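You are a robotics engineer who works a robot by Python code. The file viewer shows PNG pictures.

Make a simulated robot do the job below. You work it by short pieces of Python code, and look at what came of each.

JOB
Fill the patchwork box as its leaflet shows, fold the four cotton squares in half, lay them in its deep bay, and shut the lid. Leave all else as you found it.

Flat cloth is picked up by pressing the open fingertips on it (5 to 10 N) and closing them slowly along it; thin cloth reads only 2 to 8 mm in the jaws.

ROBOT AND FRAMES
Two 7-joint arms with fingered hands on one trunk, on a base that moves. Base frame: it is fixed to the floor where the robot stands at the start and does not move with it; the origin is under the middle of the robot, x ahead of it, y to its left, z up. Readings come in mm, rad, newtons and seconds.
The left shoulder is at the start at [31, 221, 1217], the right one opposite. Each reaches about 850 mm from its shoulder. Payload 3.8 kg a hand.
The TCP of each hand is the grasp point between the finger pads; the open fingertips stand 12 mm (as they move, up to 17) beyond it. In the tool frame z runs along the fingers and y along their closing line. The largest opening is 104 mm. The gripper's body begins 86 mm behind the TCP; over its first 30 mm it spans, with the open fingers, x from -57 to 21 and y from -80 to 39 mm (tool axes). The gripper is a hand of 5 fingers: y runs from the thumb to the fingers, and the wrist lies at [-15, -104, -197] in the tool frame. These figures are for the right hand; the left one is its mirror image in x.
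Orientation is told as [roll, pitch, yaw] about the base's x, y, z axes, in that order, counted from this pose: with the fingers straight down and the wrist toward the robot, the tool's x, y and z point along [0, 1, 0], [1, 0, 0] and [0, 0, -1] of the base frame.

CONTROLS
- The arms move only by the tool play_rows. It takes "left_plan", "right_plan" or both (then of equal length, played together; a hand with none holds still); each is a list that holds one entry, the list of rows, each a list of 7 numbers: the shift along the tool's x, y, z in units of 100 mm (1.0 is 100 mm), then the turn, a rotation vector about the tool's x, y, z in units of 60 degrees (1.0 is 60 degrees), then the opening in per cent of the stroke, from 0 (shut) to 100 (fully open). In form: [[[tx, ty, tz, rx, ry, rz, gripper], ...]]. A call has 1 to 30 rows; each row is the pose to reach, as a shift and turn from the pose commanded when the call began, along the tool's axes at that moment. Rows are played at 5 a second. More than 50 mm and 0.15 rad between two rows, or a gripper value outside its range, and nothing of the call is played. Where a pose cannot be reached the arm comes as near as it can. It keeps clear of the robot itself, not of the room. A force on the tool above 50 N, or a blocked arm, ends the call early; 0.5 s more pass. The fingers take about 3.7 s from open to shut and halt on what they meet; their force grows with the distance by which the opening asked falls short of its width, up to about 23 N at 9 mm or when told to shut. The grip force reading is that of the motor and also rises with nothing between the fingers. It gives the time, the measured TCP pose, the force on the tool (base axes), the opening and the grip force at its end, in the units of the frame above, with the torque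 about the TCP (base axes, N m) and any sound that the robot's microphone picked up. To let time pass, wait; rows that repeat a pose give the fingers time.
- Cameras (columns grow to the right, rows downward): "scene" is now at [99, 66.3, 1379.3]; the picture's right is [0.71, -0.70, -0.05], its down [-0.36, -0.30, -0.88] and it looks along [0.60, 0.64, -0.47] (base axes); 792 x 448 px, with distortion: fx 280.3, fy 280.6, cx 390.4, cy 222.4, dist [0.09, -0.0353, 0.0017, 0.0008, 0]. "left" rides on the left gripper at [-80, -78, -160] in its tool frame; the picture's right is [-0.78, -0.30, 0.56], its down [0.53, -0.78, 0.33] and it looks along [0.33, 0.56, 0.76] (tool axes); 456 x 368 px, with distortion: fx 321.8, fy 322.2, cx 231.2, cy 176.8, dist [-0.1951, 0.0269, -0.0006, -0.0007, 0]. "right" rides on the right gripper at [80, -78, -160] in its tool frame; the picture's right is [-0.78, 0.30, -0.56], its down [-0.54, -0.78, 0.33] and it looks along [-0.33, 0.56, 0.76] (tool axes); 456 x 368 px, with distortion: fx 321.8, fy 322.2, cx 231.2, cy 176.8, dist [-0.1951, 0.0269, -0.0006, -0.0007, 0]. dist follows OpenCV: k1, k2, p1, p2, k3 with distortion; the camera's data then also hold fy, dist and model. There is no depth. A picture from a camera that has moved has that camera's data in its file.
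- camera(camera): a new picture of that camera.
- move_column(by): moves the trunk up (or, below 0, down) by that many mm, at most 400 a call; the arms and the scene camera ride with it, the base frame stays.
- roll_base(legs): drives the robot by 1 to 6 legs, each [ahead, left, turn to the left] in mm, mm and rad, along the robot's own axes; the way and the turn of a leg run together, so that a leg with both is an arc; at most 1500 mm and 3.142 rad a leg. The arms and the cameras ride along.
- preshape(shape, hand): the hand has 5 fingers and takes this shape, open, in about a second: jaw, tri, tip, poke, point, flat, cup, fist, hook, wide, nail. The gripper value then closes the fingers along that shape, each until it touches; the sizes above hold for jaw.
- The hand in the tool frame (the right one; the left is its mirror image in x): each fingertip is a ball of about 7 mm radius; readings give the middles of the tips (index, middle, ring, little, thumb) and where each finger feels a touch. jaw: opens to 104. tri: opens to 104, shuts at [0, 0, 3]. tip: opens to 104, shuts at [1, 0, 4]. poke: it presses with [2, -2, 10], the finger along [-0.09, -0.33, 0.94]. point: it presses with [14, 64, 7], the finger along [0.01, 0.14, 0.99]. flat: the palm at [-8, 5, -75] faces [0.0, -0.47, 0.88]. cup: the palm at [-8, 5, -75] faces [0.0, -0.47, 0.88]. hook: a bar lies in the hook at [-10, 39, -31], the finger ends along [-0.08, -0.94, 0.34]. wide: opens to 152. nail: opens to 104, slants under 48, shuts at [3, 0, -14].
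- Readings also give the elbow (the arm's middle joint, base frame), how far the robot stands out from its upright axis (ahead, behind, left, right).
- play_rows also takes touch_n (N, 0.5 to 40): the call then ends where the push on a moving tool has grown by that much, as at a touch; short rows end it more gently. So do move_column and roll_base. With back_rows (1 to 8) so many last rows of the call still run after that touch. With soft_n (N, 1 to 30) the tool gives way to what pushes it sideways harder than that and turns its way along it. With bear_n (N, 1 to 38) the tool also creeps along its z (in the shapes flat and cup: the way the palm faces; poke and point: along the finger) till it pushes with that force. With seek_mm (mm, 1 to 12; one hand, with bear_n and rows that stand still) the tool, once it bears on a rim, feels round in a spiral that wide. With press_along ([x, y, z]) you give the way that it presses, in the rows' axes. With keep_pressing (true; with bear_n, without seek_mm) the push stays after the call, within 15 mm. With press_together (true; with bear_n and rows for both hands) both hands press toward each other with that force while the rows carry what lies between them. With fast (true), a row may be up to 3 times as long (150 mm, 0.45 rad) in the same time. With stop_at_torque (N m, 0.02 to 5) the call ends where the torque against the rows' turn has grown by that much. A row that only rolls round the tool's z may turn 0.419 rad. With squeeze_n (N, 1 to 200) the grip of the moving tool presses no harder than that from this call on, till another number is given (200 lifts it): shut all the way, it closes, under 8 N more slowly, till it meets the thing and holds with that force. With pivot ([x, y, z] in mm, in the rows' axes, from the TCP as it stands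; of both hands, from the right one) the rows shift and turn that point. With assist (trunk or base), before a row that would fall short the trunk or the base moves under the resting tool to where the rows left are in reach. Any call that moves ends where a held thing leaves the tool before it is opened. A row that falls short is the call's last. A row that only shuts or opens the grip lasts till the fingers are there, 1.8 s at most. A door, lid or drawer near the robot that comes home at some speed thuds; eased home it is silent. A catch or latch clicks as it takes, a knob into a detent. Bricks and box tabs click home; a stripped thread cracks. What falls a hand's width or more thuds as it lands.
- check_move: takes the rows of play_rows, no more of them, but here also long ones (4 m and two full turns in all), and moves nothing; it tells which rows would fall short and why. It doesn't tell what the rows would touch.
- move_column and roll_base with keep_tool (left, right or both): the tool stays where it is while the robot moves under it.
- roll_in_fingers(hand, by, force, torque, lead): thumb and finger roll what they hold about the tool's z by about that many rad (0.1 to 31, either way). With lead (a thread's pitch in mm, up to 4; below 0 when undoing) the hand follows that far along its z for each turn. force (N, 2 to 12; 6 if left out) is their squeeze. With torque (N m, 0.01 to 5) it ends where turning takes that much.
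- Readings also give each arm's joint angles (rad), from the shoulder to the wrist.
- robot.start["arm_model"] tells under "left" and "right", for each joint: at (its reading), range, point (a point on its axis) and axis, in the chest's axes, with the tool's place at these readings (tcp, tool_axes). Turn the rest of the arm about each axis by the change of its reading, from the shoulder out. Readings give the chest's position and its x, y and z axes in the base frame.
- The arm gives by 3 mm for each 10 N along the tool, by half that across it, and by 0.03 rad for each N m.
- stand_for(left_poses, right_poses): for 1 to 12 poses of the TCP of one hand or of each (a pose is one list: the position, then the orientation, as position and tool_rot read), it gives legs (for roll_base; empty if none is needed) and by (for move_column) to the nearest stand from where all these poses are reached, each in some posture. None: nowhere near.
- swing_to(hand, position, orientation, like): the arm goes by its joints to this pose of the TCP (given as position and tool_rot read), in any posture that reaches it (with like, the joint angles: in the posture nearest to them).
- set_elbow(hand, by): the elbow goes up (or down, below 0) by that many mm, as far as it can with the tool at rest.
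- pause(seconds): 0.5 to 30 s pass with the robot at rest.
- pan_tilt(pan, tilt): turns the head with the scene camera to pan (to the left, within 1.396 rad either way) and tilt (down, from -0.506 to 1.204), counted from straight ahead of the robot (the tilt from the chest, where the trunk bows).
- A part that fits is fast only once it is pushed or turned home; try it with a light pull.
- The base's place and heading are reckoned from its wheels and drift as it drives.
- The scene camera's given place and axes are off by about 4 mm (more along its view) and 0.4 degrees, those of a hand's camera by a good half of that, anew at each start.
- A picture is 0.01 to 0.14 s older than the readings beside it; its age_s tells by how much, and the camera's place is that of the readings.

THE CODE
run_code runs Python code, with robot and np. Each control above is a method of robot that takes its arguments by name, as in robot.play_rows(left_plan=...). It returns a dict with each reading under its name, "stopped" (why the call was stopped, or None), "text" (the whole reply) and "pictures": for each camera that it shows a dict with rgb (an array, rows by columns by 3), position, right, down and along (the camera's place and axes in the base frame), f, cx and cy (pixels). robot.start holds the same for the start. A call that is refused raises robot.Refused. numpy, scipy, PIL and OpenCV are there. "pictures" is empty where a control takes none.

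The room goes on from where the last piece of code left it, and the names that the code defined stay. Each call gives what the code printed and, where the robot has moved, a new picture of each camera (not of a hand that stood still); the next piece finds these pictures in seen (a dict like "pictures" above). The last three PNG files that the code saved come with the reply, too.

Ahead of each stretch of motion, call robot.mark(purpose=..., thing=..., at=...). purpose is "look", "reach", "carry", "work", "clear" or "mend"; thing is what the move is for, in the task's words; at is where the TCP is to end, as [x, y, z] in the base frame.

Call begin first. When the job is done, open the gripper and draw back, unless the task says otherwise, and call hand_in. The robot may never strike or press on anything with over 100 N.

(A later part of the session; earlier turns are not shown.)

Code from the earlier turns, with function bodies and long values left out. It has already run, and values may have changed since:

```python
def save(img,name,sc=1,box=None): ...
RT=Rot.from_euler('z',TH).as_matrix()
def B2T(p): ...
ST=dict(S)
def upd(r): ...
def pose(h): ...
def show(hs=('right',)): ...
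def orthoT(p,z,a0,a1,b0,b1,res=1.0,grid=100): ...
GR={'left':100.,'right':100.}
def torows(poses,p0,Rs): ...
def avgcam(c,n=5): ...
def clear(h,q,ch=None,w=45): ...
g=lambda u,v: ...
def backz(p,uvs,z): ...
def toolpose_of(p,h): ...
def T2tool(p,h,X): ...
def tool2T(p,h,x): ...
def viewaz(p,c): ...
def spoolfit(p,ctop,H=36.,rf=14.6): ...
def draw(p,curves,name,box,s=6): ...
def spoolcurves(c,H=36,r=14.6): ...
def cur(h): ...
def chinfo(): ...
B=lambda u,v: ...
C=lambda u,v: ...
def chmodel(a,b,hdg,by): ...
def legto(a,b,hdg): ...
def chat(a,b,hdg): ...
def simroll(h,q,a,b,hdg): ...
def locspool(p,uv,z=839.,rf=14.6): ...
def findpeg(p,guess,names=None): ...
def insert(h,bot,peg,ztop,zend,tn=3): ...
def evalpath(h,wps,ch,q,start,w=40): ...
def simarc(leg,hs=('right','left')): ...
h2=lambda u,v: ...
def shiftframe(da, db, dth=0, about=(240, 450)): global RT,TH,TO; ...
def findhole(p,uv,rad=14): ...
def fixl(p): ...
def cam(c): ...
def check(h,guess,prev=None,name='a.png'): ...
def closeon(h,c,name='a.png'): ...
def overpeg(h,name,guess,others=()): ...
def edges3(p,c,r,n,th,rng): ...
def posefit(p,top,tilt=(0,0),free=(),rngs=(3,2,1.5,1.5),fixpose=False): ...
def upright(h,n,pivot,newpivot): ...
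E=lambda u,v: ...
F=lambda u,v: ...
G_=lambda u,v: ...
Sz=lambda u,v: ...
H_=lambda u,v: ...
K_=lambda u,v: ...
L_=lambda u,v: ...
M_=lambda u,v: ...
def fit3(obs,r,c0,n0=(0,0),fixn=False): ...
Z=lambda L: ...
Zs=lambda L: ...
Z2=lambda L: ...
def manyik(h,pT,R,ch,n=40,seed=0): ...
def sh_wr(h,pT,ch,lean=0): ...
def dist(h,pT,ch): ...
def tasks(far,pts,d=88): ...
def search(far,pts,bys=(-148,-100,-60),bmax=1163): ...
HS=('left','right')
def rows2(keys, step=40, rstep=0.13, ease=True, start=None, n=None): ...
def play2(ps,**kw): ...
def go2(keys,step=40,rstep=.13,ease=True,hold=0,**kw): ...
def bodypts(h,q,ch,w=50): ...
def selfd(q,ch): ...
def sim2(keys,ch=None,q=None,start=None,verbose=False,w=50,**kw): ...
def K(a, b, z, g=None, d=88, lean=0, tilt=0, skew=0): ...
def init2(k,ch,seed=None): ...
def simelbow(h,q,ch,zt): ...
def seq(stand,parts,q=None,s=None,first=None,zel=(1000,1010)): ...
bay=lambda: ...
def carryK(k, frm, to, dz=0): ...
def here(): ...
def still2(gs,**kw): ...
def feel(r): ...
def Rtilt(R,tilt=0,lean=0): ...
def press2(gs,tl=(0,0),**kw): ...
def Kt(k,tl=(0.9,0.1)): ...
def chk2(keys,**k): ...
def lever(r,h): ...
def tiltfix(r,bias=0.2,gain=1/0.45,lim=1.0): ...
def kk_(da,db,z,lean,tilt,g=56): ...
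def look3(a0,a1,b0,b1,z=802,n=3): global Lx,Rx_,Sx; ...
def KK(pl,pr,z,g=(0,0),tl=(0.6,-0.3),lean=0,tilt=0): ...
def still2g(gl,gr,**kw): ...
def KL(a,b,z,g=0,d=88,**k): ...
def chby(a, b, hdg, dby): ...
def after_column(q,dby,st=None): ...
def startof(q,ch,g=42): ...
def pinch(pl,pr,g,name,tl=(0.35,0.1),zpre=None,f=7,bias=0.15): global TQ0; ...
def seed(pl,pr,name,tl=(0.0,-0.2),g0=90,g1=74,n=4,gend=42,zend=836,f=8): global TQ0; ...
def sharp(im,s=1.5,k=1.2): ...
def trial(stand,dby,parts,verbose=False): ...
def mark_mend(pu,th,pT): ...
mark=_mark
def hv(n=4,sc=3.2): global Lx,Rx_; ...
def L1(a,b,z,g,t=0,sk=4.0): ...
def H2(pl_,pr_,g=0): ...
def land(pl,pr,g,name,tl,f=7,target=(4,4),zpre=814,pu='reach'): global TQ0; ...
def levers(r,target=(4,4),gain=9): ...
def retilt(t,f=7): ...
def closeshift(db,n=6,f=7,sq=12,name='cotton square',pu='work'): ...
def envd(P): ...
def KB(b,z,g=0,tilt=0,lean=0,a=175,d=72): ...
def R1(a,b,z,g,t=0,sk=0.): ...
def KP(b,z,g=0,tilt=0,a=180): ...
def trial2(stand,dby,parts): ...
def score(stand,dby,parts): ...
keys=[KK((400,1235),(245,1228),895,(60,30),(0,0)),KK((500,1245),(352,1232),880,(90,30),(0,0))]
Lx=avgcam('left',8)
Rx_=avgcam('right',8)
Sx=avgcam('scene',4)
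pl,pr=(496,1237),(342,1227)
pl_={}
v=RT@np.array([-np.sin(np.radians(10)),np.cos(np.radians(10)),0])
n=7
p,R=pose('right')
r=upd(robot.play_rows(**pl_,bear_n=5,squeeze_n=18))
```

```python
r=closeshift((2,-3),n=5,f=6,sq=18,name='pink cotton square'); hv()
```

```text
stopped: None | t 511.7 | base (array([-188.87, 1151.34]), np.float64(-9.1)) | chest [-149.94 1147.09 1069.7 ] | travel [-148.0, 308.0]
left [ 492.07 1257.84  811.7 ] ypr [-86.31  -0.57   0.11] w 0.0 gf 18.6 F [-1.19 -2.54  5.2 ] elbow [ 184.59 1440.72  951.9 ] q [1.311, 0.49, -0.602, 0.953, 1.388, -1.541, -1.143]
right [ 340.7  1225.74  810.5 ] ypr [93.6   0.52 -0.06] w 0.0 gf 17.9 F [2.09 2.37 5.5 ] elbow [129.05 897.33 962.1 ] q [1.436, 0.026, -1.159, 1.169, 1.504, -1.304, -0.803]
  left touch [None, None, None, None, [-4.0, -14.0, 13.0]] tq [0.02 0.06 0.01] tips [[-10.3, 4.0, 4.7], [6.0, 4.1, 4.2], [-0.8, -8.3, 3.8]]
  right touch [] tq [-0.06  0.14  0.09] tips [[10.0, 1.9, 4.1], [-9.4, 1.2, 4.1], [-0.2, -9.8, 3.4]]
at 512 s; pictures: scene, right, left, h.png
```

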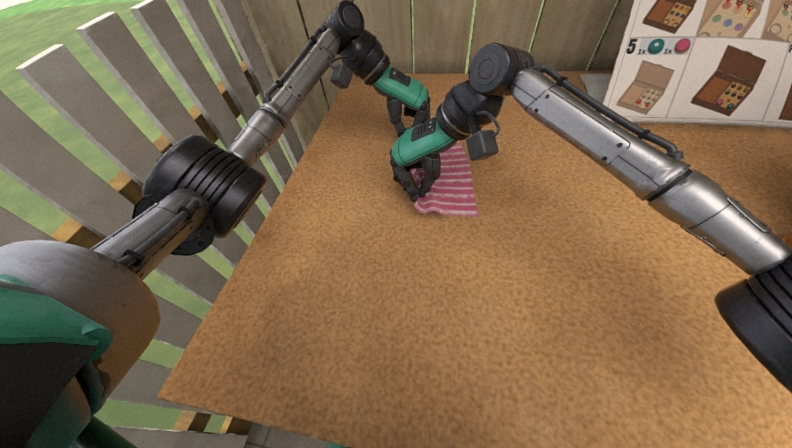

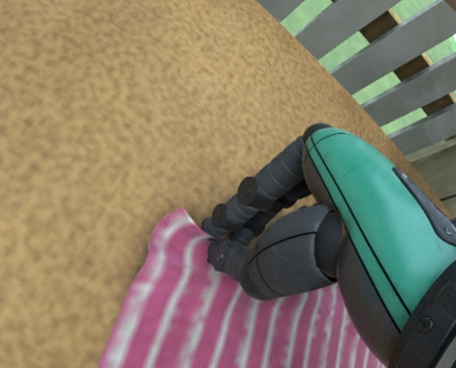

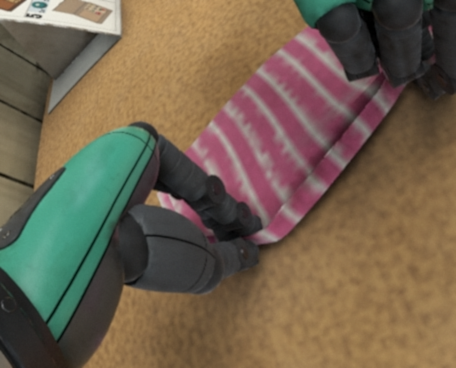

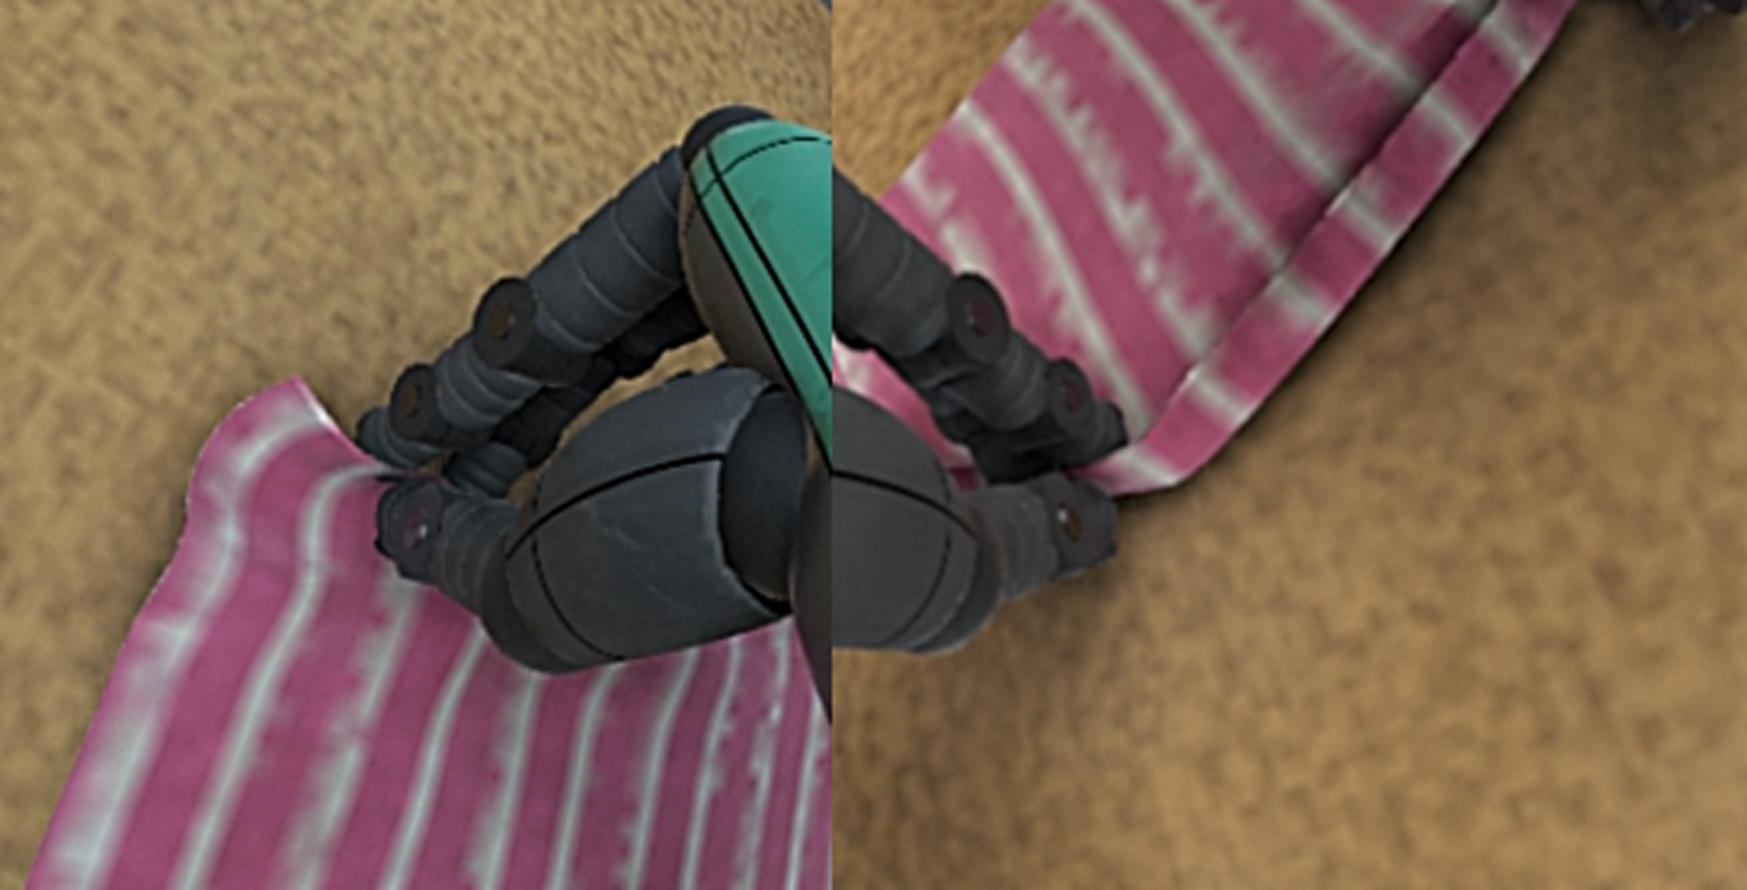

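```python
mark('carry','pink cotton square',[200,1165,950])
keys=[KK((487,1252),(343,1222),828,0,(0.2,0.5)),KK((485,1222),(340,1196),880,0,(0,0))]
keys2=[KK((440,1195),(294,1180),935,0,(0,0)),KB(1165,950,a=215,d=73)]
q,s=sim2(keys+keys2,step=22,w=5)
r=go2(keys,step=16); show(HS); feel(r)
if not r['stopped'] and min(r[h+'_finger_force'] for h in HS)>10:
    r=go2(keys2,step=28); show(HS); feel(r)
hv()
Sx=avgcam('scene',3); save(sharp(Sx['rgb']),'s.png',4,(280,100,600,380))
```

```text
left {'e': 0, 'arm': (63, 'table'), 'hand': (999,), 'q4': [1.04, 1.95], 'q6': 1.71, 'dq': 0.12, 'el': [161.0, 1477.0, 935.0]} [1.19, 0.61, -0.52, 1.95, 1.51, -1.71, -0.36]
   right {'e': 0, 'arm': (42, 'box'), 'hand': (999,), 'q4': [1.08, 2.16], 'q6': 1.5, 'dq': 0.11, 'el': [98.0, 781.0, 983.0]} [1.48, 0.43, -0.99, 2.16, 1.6, -1.46, -0.09]
   self [68 84 30] rows 16
stopped: None | t 513.3 | base (array([-188.87, 1151.34]), np.float64(-9.1)) | chest [-148.77 1147.03 1069.6 ] | travel [-148.0, 308.0]
left [ 485.54 1223.25  876.1 ] ypr [-79.49   0.     0.06] w 0.0 gf 17.7 F [ 0.09 -0.04  0.  ] elbow [ 190.82 1439.27  964.  ] q [1.358, 0.485, -0.597, 1.124, 1.337, -1.562, -0.85]
right [ 340.32 1194.39  876.4 ] ypr [99.96  0.4   0.17] w 0.0 gf 18.3 F [1.34 0.08 0.3 ] elbow [135.84 884.67 988.1 ] q [1.524, 0.061, -1.068, 1.183, 1.599, -1.48, -0.878]
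  left touch [] tq [-0.01  0.03 -0.01] tips [[-10.7, 3.5, 4.2], [6.0, 4.1, 4.2], [-0.8, -8.3, 3.8]]
  right touch [] tq [-0.06  0.18  0.07] tips [[9.5, 0.7, 4.0], [-9.8, -0.6, 3.0], [-0.1, -9.3, 2.2]]
stopped: None | t 515.8 | base (array([-188.87, 1151.34]), np.float64(-9.1)) | chest [-148.68 1146.99 1069.2 ] | travel [-148.0, 308.0]
left [ 287.73 1165.44  949.3 ] ypr [-90.09   0.    -0.11] w 0.0 gf 17.6 F [-0.5  0.1  0.4] elbow [ 162.32 1477.33  933.9 ] q [1.189, 0.611, -0.522, 1.95, 1.51, -1.716, -0.356]
right [ 142.39 1163.69  950.  ] ypr [90.27  0.    0.06] w 0.0 gf 18.1 F [ 1.29 -0.55  0.3 ] elbow [ 98.29 781.1  981.9 ] q [1.473, 0.433, -0.981, 2.164, 1.604, -1.463, -0.094]
  left touch [] tq [-0.03 -0.04  0.03] tips [[-9.4, -1.4, 3.7], [6.1, 2.8, 3.4], [3.4, -8.8, 4.4]]
  right touch [] tq [0.06 0.12 0.05] tips [[9.5, 0.7, 4.0], [-9.8, -0.6, 3.0], [-0.1, -9.3, 2.2]]
at 517 s; pictures: scene, right, left, h.png, s.png
```

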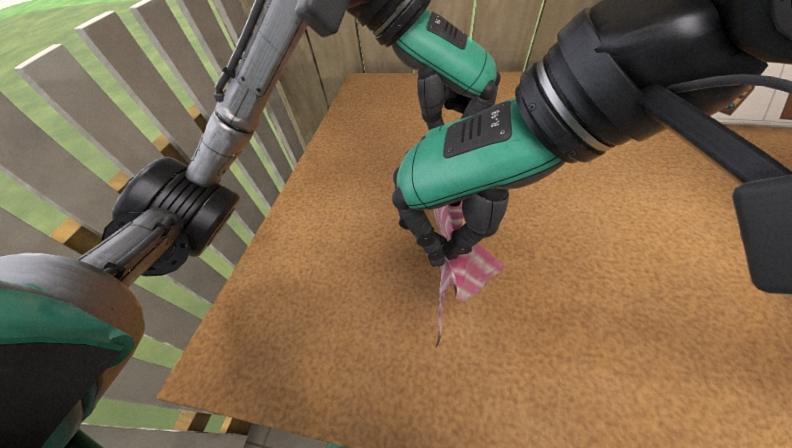

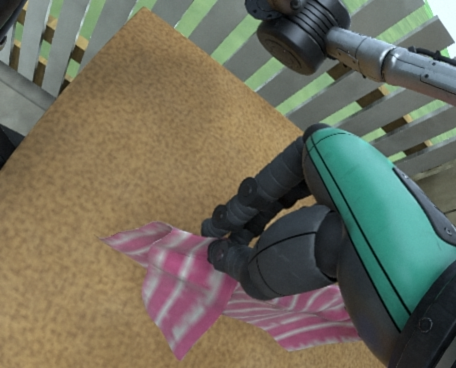

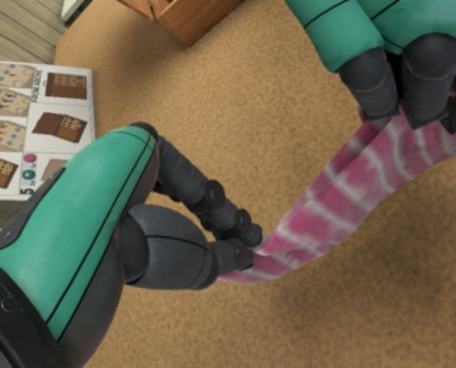

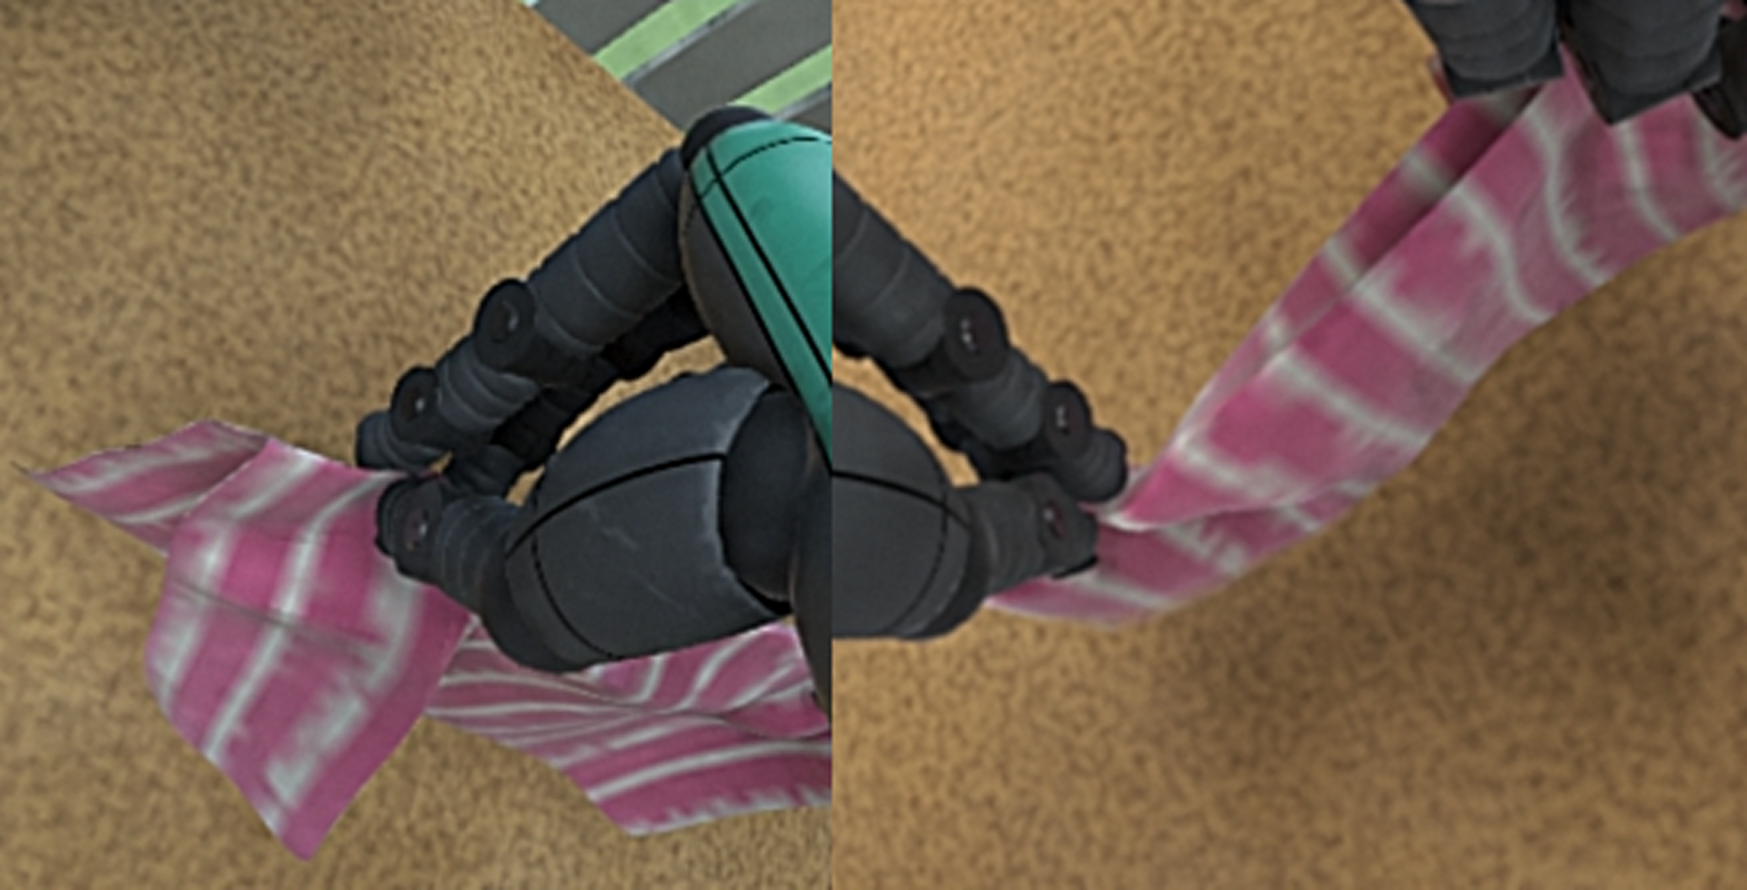

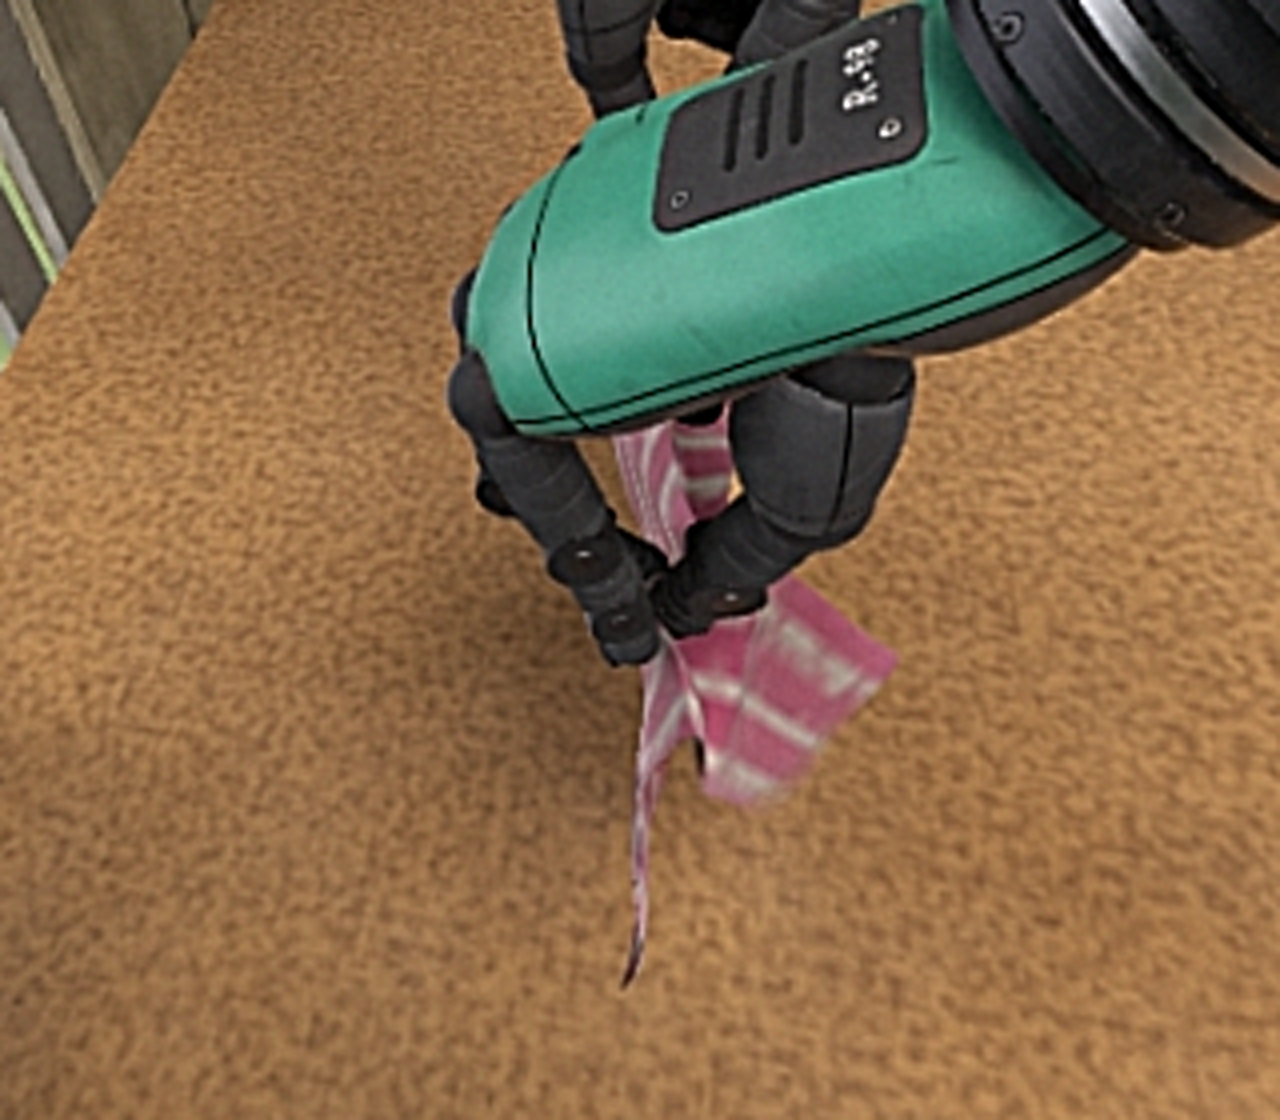

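```python
mark('carry','pink cotton square',[175,673,842])
upd(robot.move_column(by=45)); show(HS); feel(ST)
q0={h:np.array(ST[h+'_joint angles']) for h in HS}
for s_ in np.linspace(0,1,5):
    stand=np.array(here())*(1-s_)+np.array([-225,790,-12])*s_; ch=chat(*stand); s=startof(q0,ch,0)
    print(stand.round(),[B2T(s[h][0]).round().tolist() for h in HS],[clear(h,q0[h],ch,10) for h in HS])
hv()
Sx=avgcam('scene',3); save(sharp(Sx['rgb']),'s.png',4,(280,100,600,380))
```

```text
stopped: None | t 518.5 | base (array([-188.78, 1151.3 ]), np.float64(-9.1)) | chest [-166.11 1149.94 1118.  ] | travel [-193.0, 263.0]
left [ 289.45 1165.14  993.6 ] ypr [-90.21   0.    -0.17] w 0.0 gf 17.9 F [-0.34 -0.29  0.  ] elbow [ 148.23 1474.84  987.1 ] q [1.14, 0.593, -0.546, 1.876, 1.492, -1.7, -0.408]
right [ 143.65 1164.35  994.1 ] ypr [89.99 -0.11  0.11] w 0.0 gf 17.8 F [1.82 0.2  0.6 ] elbow [  79.33  797.85 1008.9 ] q [1.316, 0.38, -0.915, 2.112, 1.538, -1.538, -0.148]
  left touch [None, None, None, None, [-4.0, -14.0, 13.0]] tq [ 0.03 -0.    0.02] tips [[-9.4, -1.4, 3.7], [6.1, 2.8, 3.4], [3.4, -8.8, 4.4]]
  right touch [None, None, None, None, [5.0, -34.0, 12.0]] tq [-0.06  0.17  0.08] tips [[9.8, 0.1, 3.2], [-9.8, -0.6, 3.0], [-0.1, -9.3, 2.2]]
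[-189. 1151.   -9.] [[289.0, 1164.0, 994.0], [143.0, 1165.0, 994.0]] [((115, 'table'), (183, 'table', 1)), ((72, 'box'), (183, 'table', 1))]
[-198. 1061.  -10.] [[280.0, 1068.0, 994.0], [134.0, 1070.0, 994.0]] [((115, 'table'), (183, 'table', 1)), ((52, 'box'), (183, 'table', 1))]
[-207.  971.  -11.] [[271.0, 972.0, 994.0], [125.0, 976.0, 994.0]] [((115, 'table'), (183, 'table', 1)), ((52, 'box'), (183, 'table', 1))]
[-216.  880.  -11.] [[262.0, 875.0, 994.0], [116.0, 881.0, 994.0]] [((115, 'table'), (124, 'lid', 14)), ((51, 'box'), (174, 'box', 2))]
[-225.  790.  -12.] [[253.0, 779.0, 994.0], [107.0, 786.0, 994.0]] [((115, 'table'), (54, 'lid', 14)), ((51, 'box'), (111, 'box', 2))]
at 520 s; pictures: scene, right, left, h.png, s.png
```

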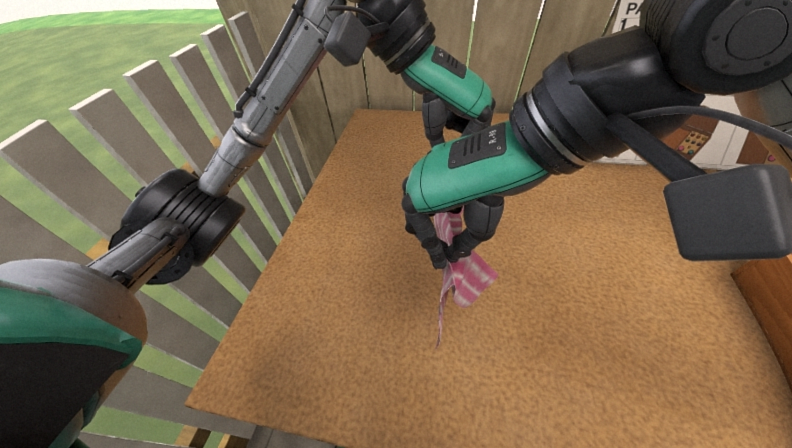

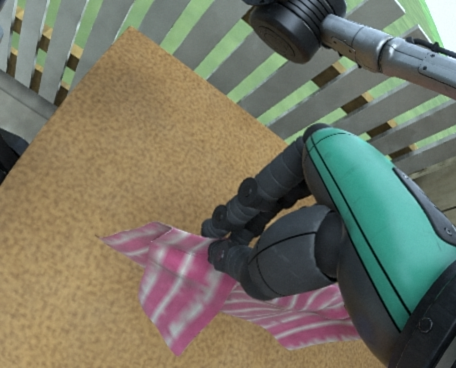

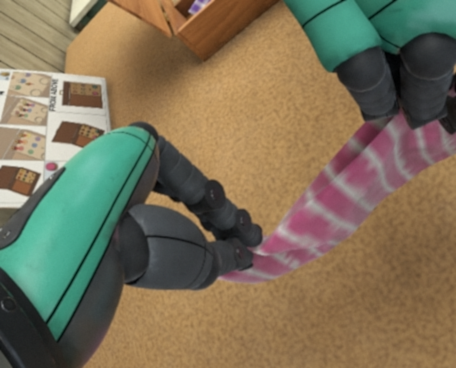

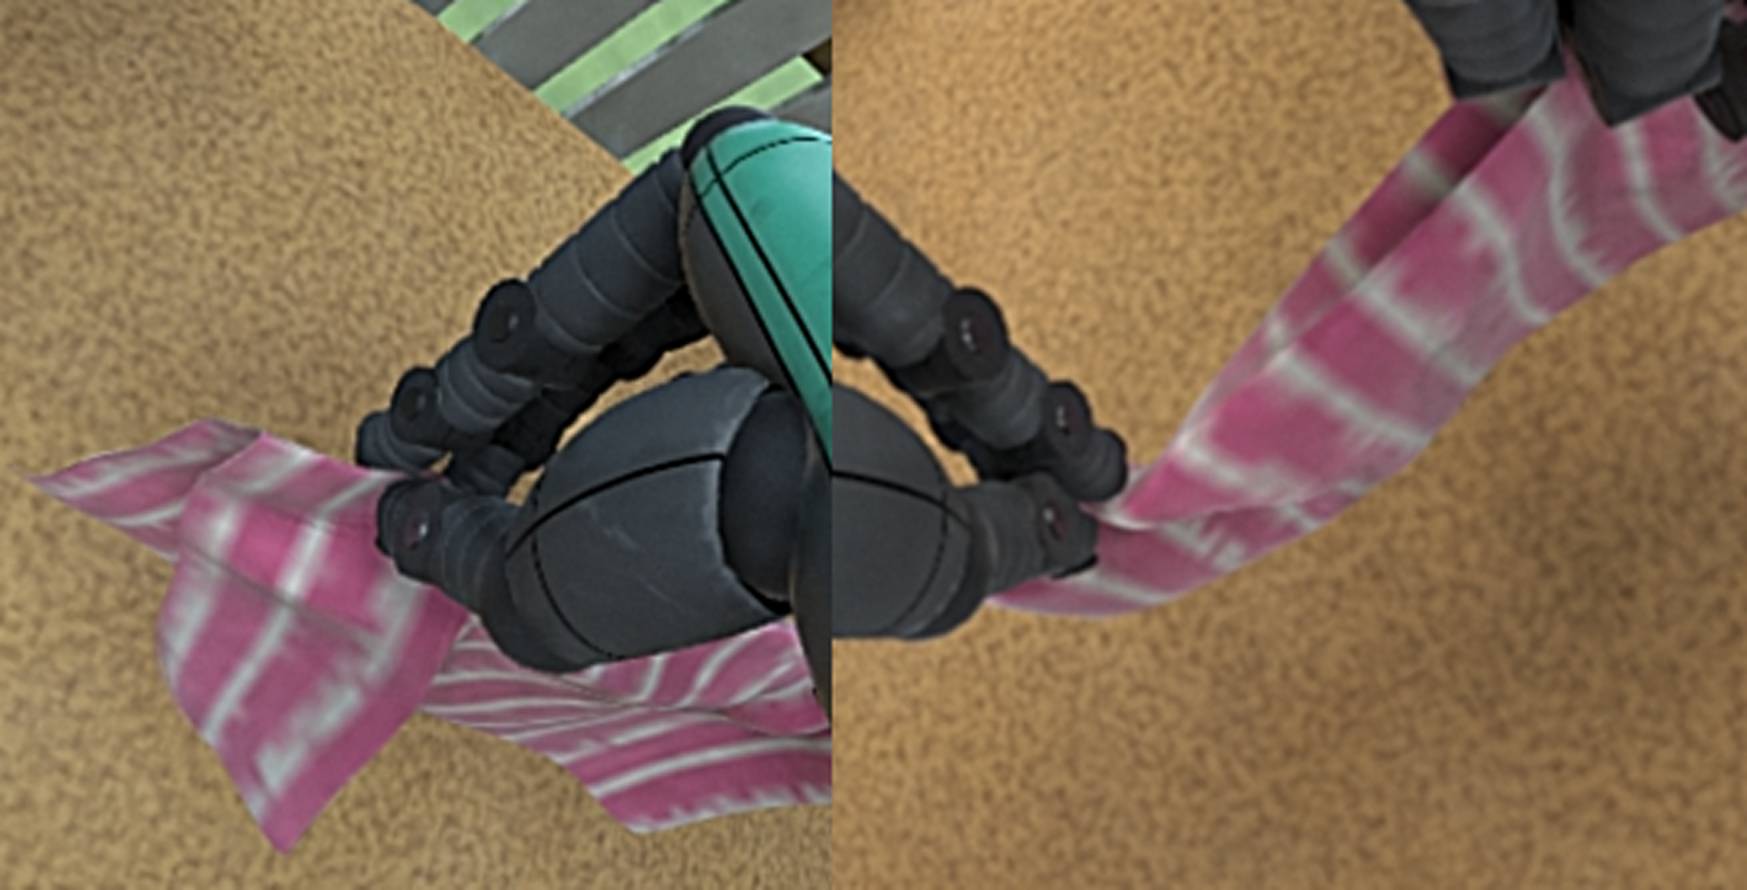

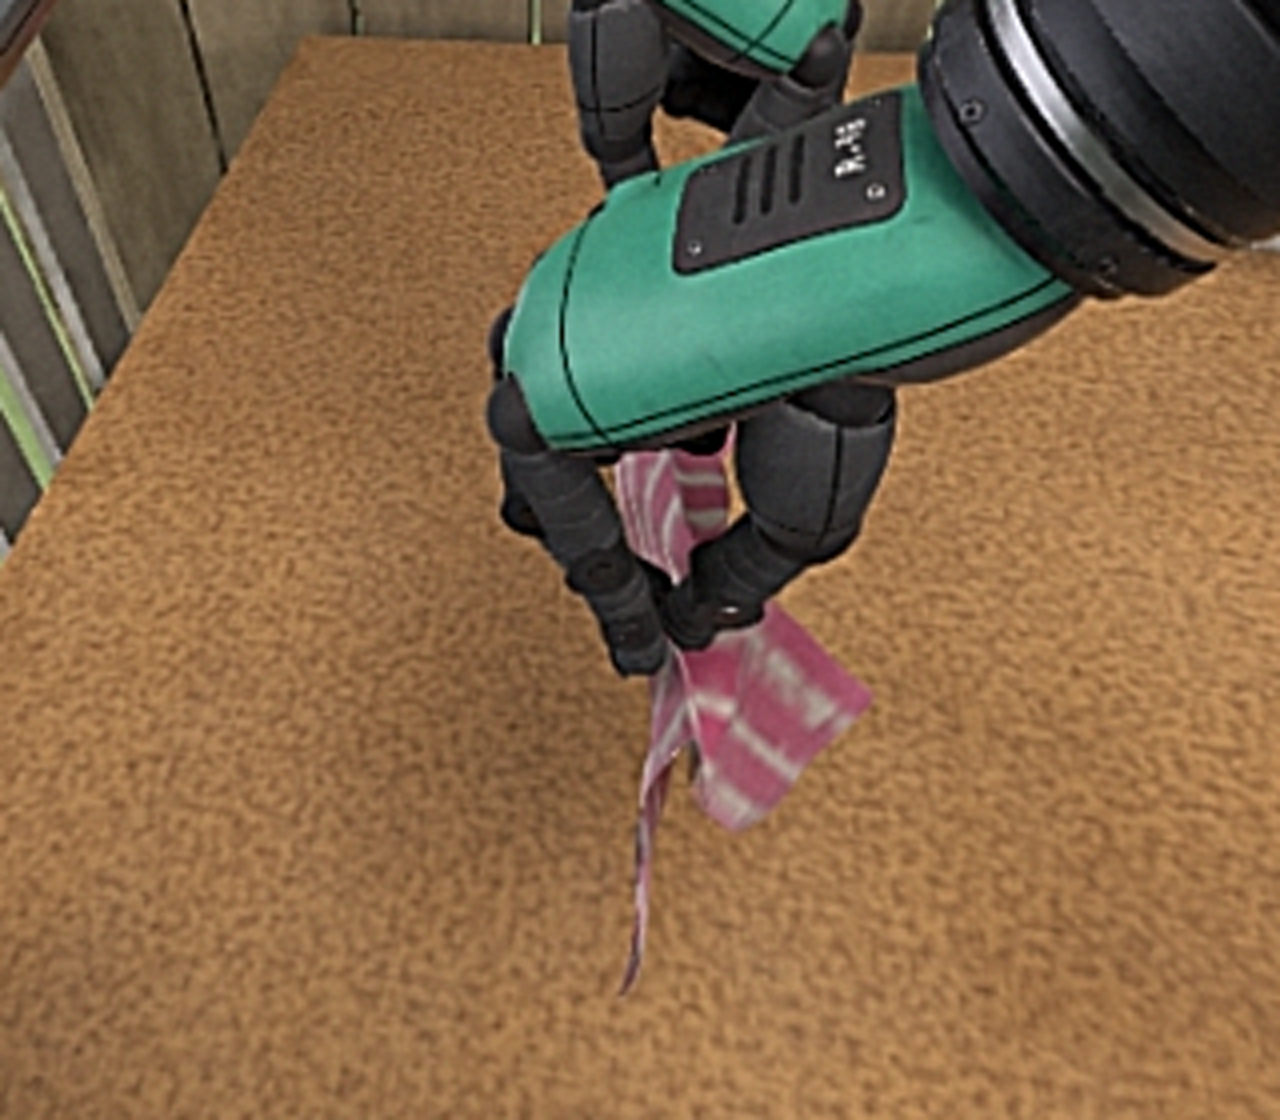

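```python
def KQ(b,z,g=0,tilt=0,a=174): return KB(b,z,g,tilt,a=a,d=71)
over=[KQ(730,1016),KQ(620,1012,tilt=-3),KQ(578,990,tilt=-6)]
down=[KQ(572,962,tilt=-8),KQ(615,908,tilt=-14),KQ(657,856,tilt=-20),KQ(674,843,tilt=-21)]
stand=(-225,800,-12); ch=chat(*stand)
for zel in (None,1090):
    q=dict(q0)
    if zel: q['right']=simelbow('right',q['right'],ch,zel)
    s=startof(q,ch,0); q,s=sim2(over,ch,q,s,w=5); q,s=sim2(down,ch,q,s,w=5); q,s=sim2([KQ(674,843,20,tilt=-21)],ch,q,s,w=21)
```

```text
left {'e': 0, 'arm': (67, 'lid'), 'hand': (52, 'lid', 14), 'q4': [1.37, 1.87], 'q6': 1.7, 'dq': 0.13, 'el': [158.0, 932.0, 1040.0]} [1.45, 0.04, -0.9, 1.37, 1.21, -1.59, -0.23]
   right {'e': 0, 'arm': (54, 'box'), 'hand': (109, 'tray', 2), 'q4': [2.12, 2.17], 'q6': 1.66, 'dq': 0.14, 'el': [-125.0, 315.0, 1002.0]} [0.93, 0.97, -0.41, 2.12, 1.98, -1.63, -0.75]
   self [67 36 77] rows 7
   left {'e': 0, 'arm': (42, 'lid'), 'hand': (23, 'box', 10), 'q4': [1.35, 1.54], 'q6': 1.61, 'dq': 0.07, 'el': [146.0, 998.0, 981.0]} [1.24, 0.26, -1.07, 1.54, 1.12, -1.6, -0.27]
   right {'e': 0, 'arm': (44, 'box'), 'hand': (9, 'box', 5), 'q4': [2.12, 2.15], 'q6': 1.59, 'dq': 0.12, 'el': [-165.0, 351.0, 924.0]} [0.52, 0.84, -0.55, 2.12, 1.77, -1.26, -1.03]
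   self [ 67  34 118] rows 6
   left {'e': 0, 'arm': (42, 'lid'), 'hand': (17, 'box', 2), 'q4': [1.54, 1.54], 'q6': 1.6, 'dq': 0, 'el': [146.0, 998.0, 981.0]} [1.24, 0.26, -1.07, 1.54, 1.12, -1.6, -0.27]
   right {'e': 0, 'arm': (44, 'box'), 'hand': (5, 'box', 5), 'q4': [2.12, 2.12], 'q6': 1.26, 'dq': 0, 'el': [-165.0, 351.0, 924.0]} [0.52, 0.84, -0.55, 2.12, 1.77, -1.26, -1.03]
   self [ 67  57 118] rows 1
   left {'e': 0, 'arm': (67, 'lid'), 'hand': (52, 'lid', 14), 'q4': [1.37, 1.87], 'q6': 1.7, 'dq': 0.13, 'el': [158.0, 932.0, 1040.0]} [1.45, 0.04, -0.9, 1.37, 1.21, -1.59, -0.23]
   right {'e': 0, 'arm': (134, 'box'), 'hand': (109, 'tray', 2), 'q4': [2.12, 2.17], 'q6': 1.4, 'dq': 0.15, 'el': [-150.0, 288.0, 1080.0]} [1.36, 1.22, -0.93, 2.12, 2.18, -1.39, -0.89]
   self [67 36 89] rows 7
   left {'e': 0, 'arm': (42, 'lid'), 'hand': (23, 'box', 10), 'q4': [1.35, 1.54], 'q6': 1.61, 'dq': 0.07, 'el': [146.0, 998.0, 981.0]} [1.24, 0.26, -1.07, 1.54, 1.12, -1.6, -0.27]
   right {'e': 0, 'arm': (44, 'tray'), 'hand': (9, 'box', 5), 'q4': [2.12, 2.15], 'q6': 1.35, 'dq': 0.1, 'el': [-142.0, 305.0, 1013.0]} [1.01, 1.1, -1.13, 2.12, 2.06, -0.94, -1.15]
   self [ 67  34 135] rows 6
   left {'e': 0, 'arm': (42, 'lid'), 'hand': (17, 'box', 2), 'q4': [1.54, 1.54], 'q6': 1.6, 'dq': 0, 'el': [146.0, 998.0, 981.0]} [1.24, 0.26, -1.07, 1.54, 1.12, -1.6, -0.27]
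   right {'e': 0, 'arm': (44, 'tray'), 'hand': (5, 'box', 5), 'q4': [2.12, 2.12], 'q6': 0.94, 'dq': 0, 'el': [-142.0, 305.0, 1013.0]} [1.01, 1.1, -1.13, 2.12, 2.06, -0.94, -1.15]
   self [ 67  57 135] rows 1
at 520 s; pictures: none, as the robot has not moved
```

```python
upd(robot.roll_base(legs=[legto(-225,805,-12)])); show(HS); feel(ST)
look3(0,420,500,850,z=885)
save(sharp(Sx['rgb']),'s.png',4,(360,160,760,430))
```

```text
stopped: None | t 524.8 | base (array([-227.78,  802.73]), np.float64(-11.5)) | chest [-205.45  798.25 1118.1 ] | travel [-193.0, 264.0]
left [250.14 794.87 994.8 ] ypr [-92.5   -0.11  -0.11] w 0.0 gf 18.9 F [-0.49 -0.12  0.1 ] elbow [ 122.05 1108.88  988.1 ] q [1.141, 0.593, -0.545, 1.878, 1.492, -1.702, -0.407]
right [104.48 799.77 994.8 ] ypr [87.64  0.11  0.  ] w 0.0 gf 18.0 F [ 1.71 -0.07  0.4 ] elbow [  26.04  434.81 1008.9 ] q [1.318, 0.38, -0.915, 2.114, 1.539, -1.539, -0.148]
  left touch [None, None, None, None, [-4.0, -14.0, 13.0]] tq [ 0.03 -0.02  0.03] tips [[-9.4, -1.4, 3.7], [6.1, 2.8, 3.4], [3.4, -8.8, 4.4]]
  right touch [None, None, None, None, [5.0, -34.0, 12.0]] tq [-0.02  0.15  0.07] tips [[8.7, -1.0, 3.1], [-9.8, -0.6, 3.0], [-0.2, -10.4, 3.1]]
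at 525 s; pictures: scene, right, left, o.png, h.png, s.png
```

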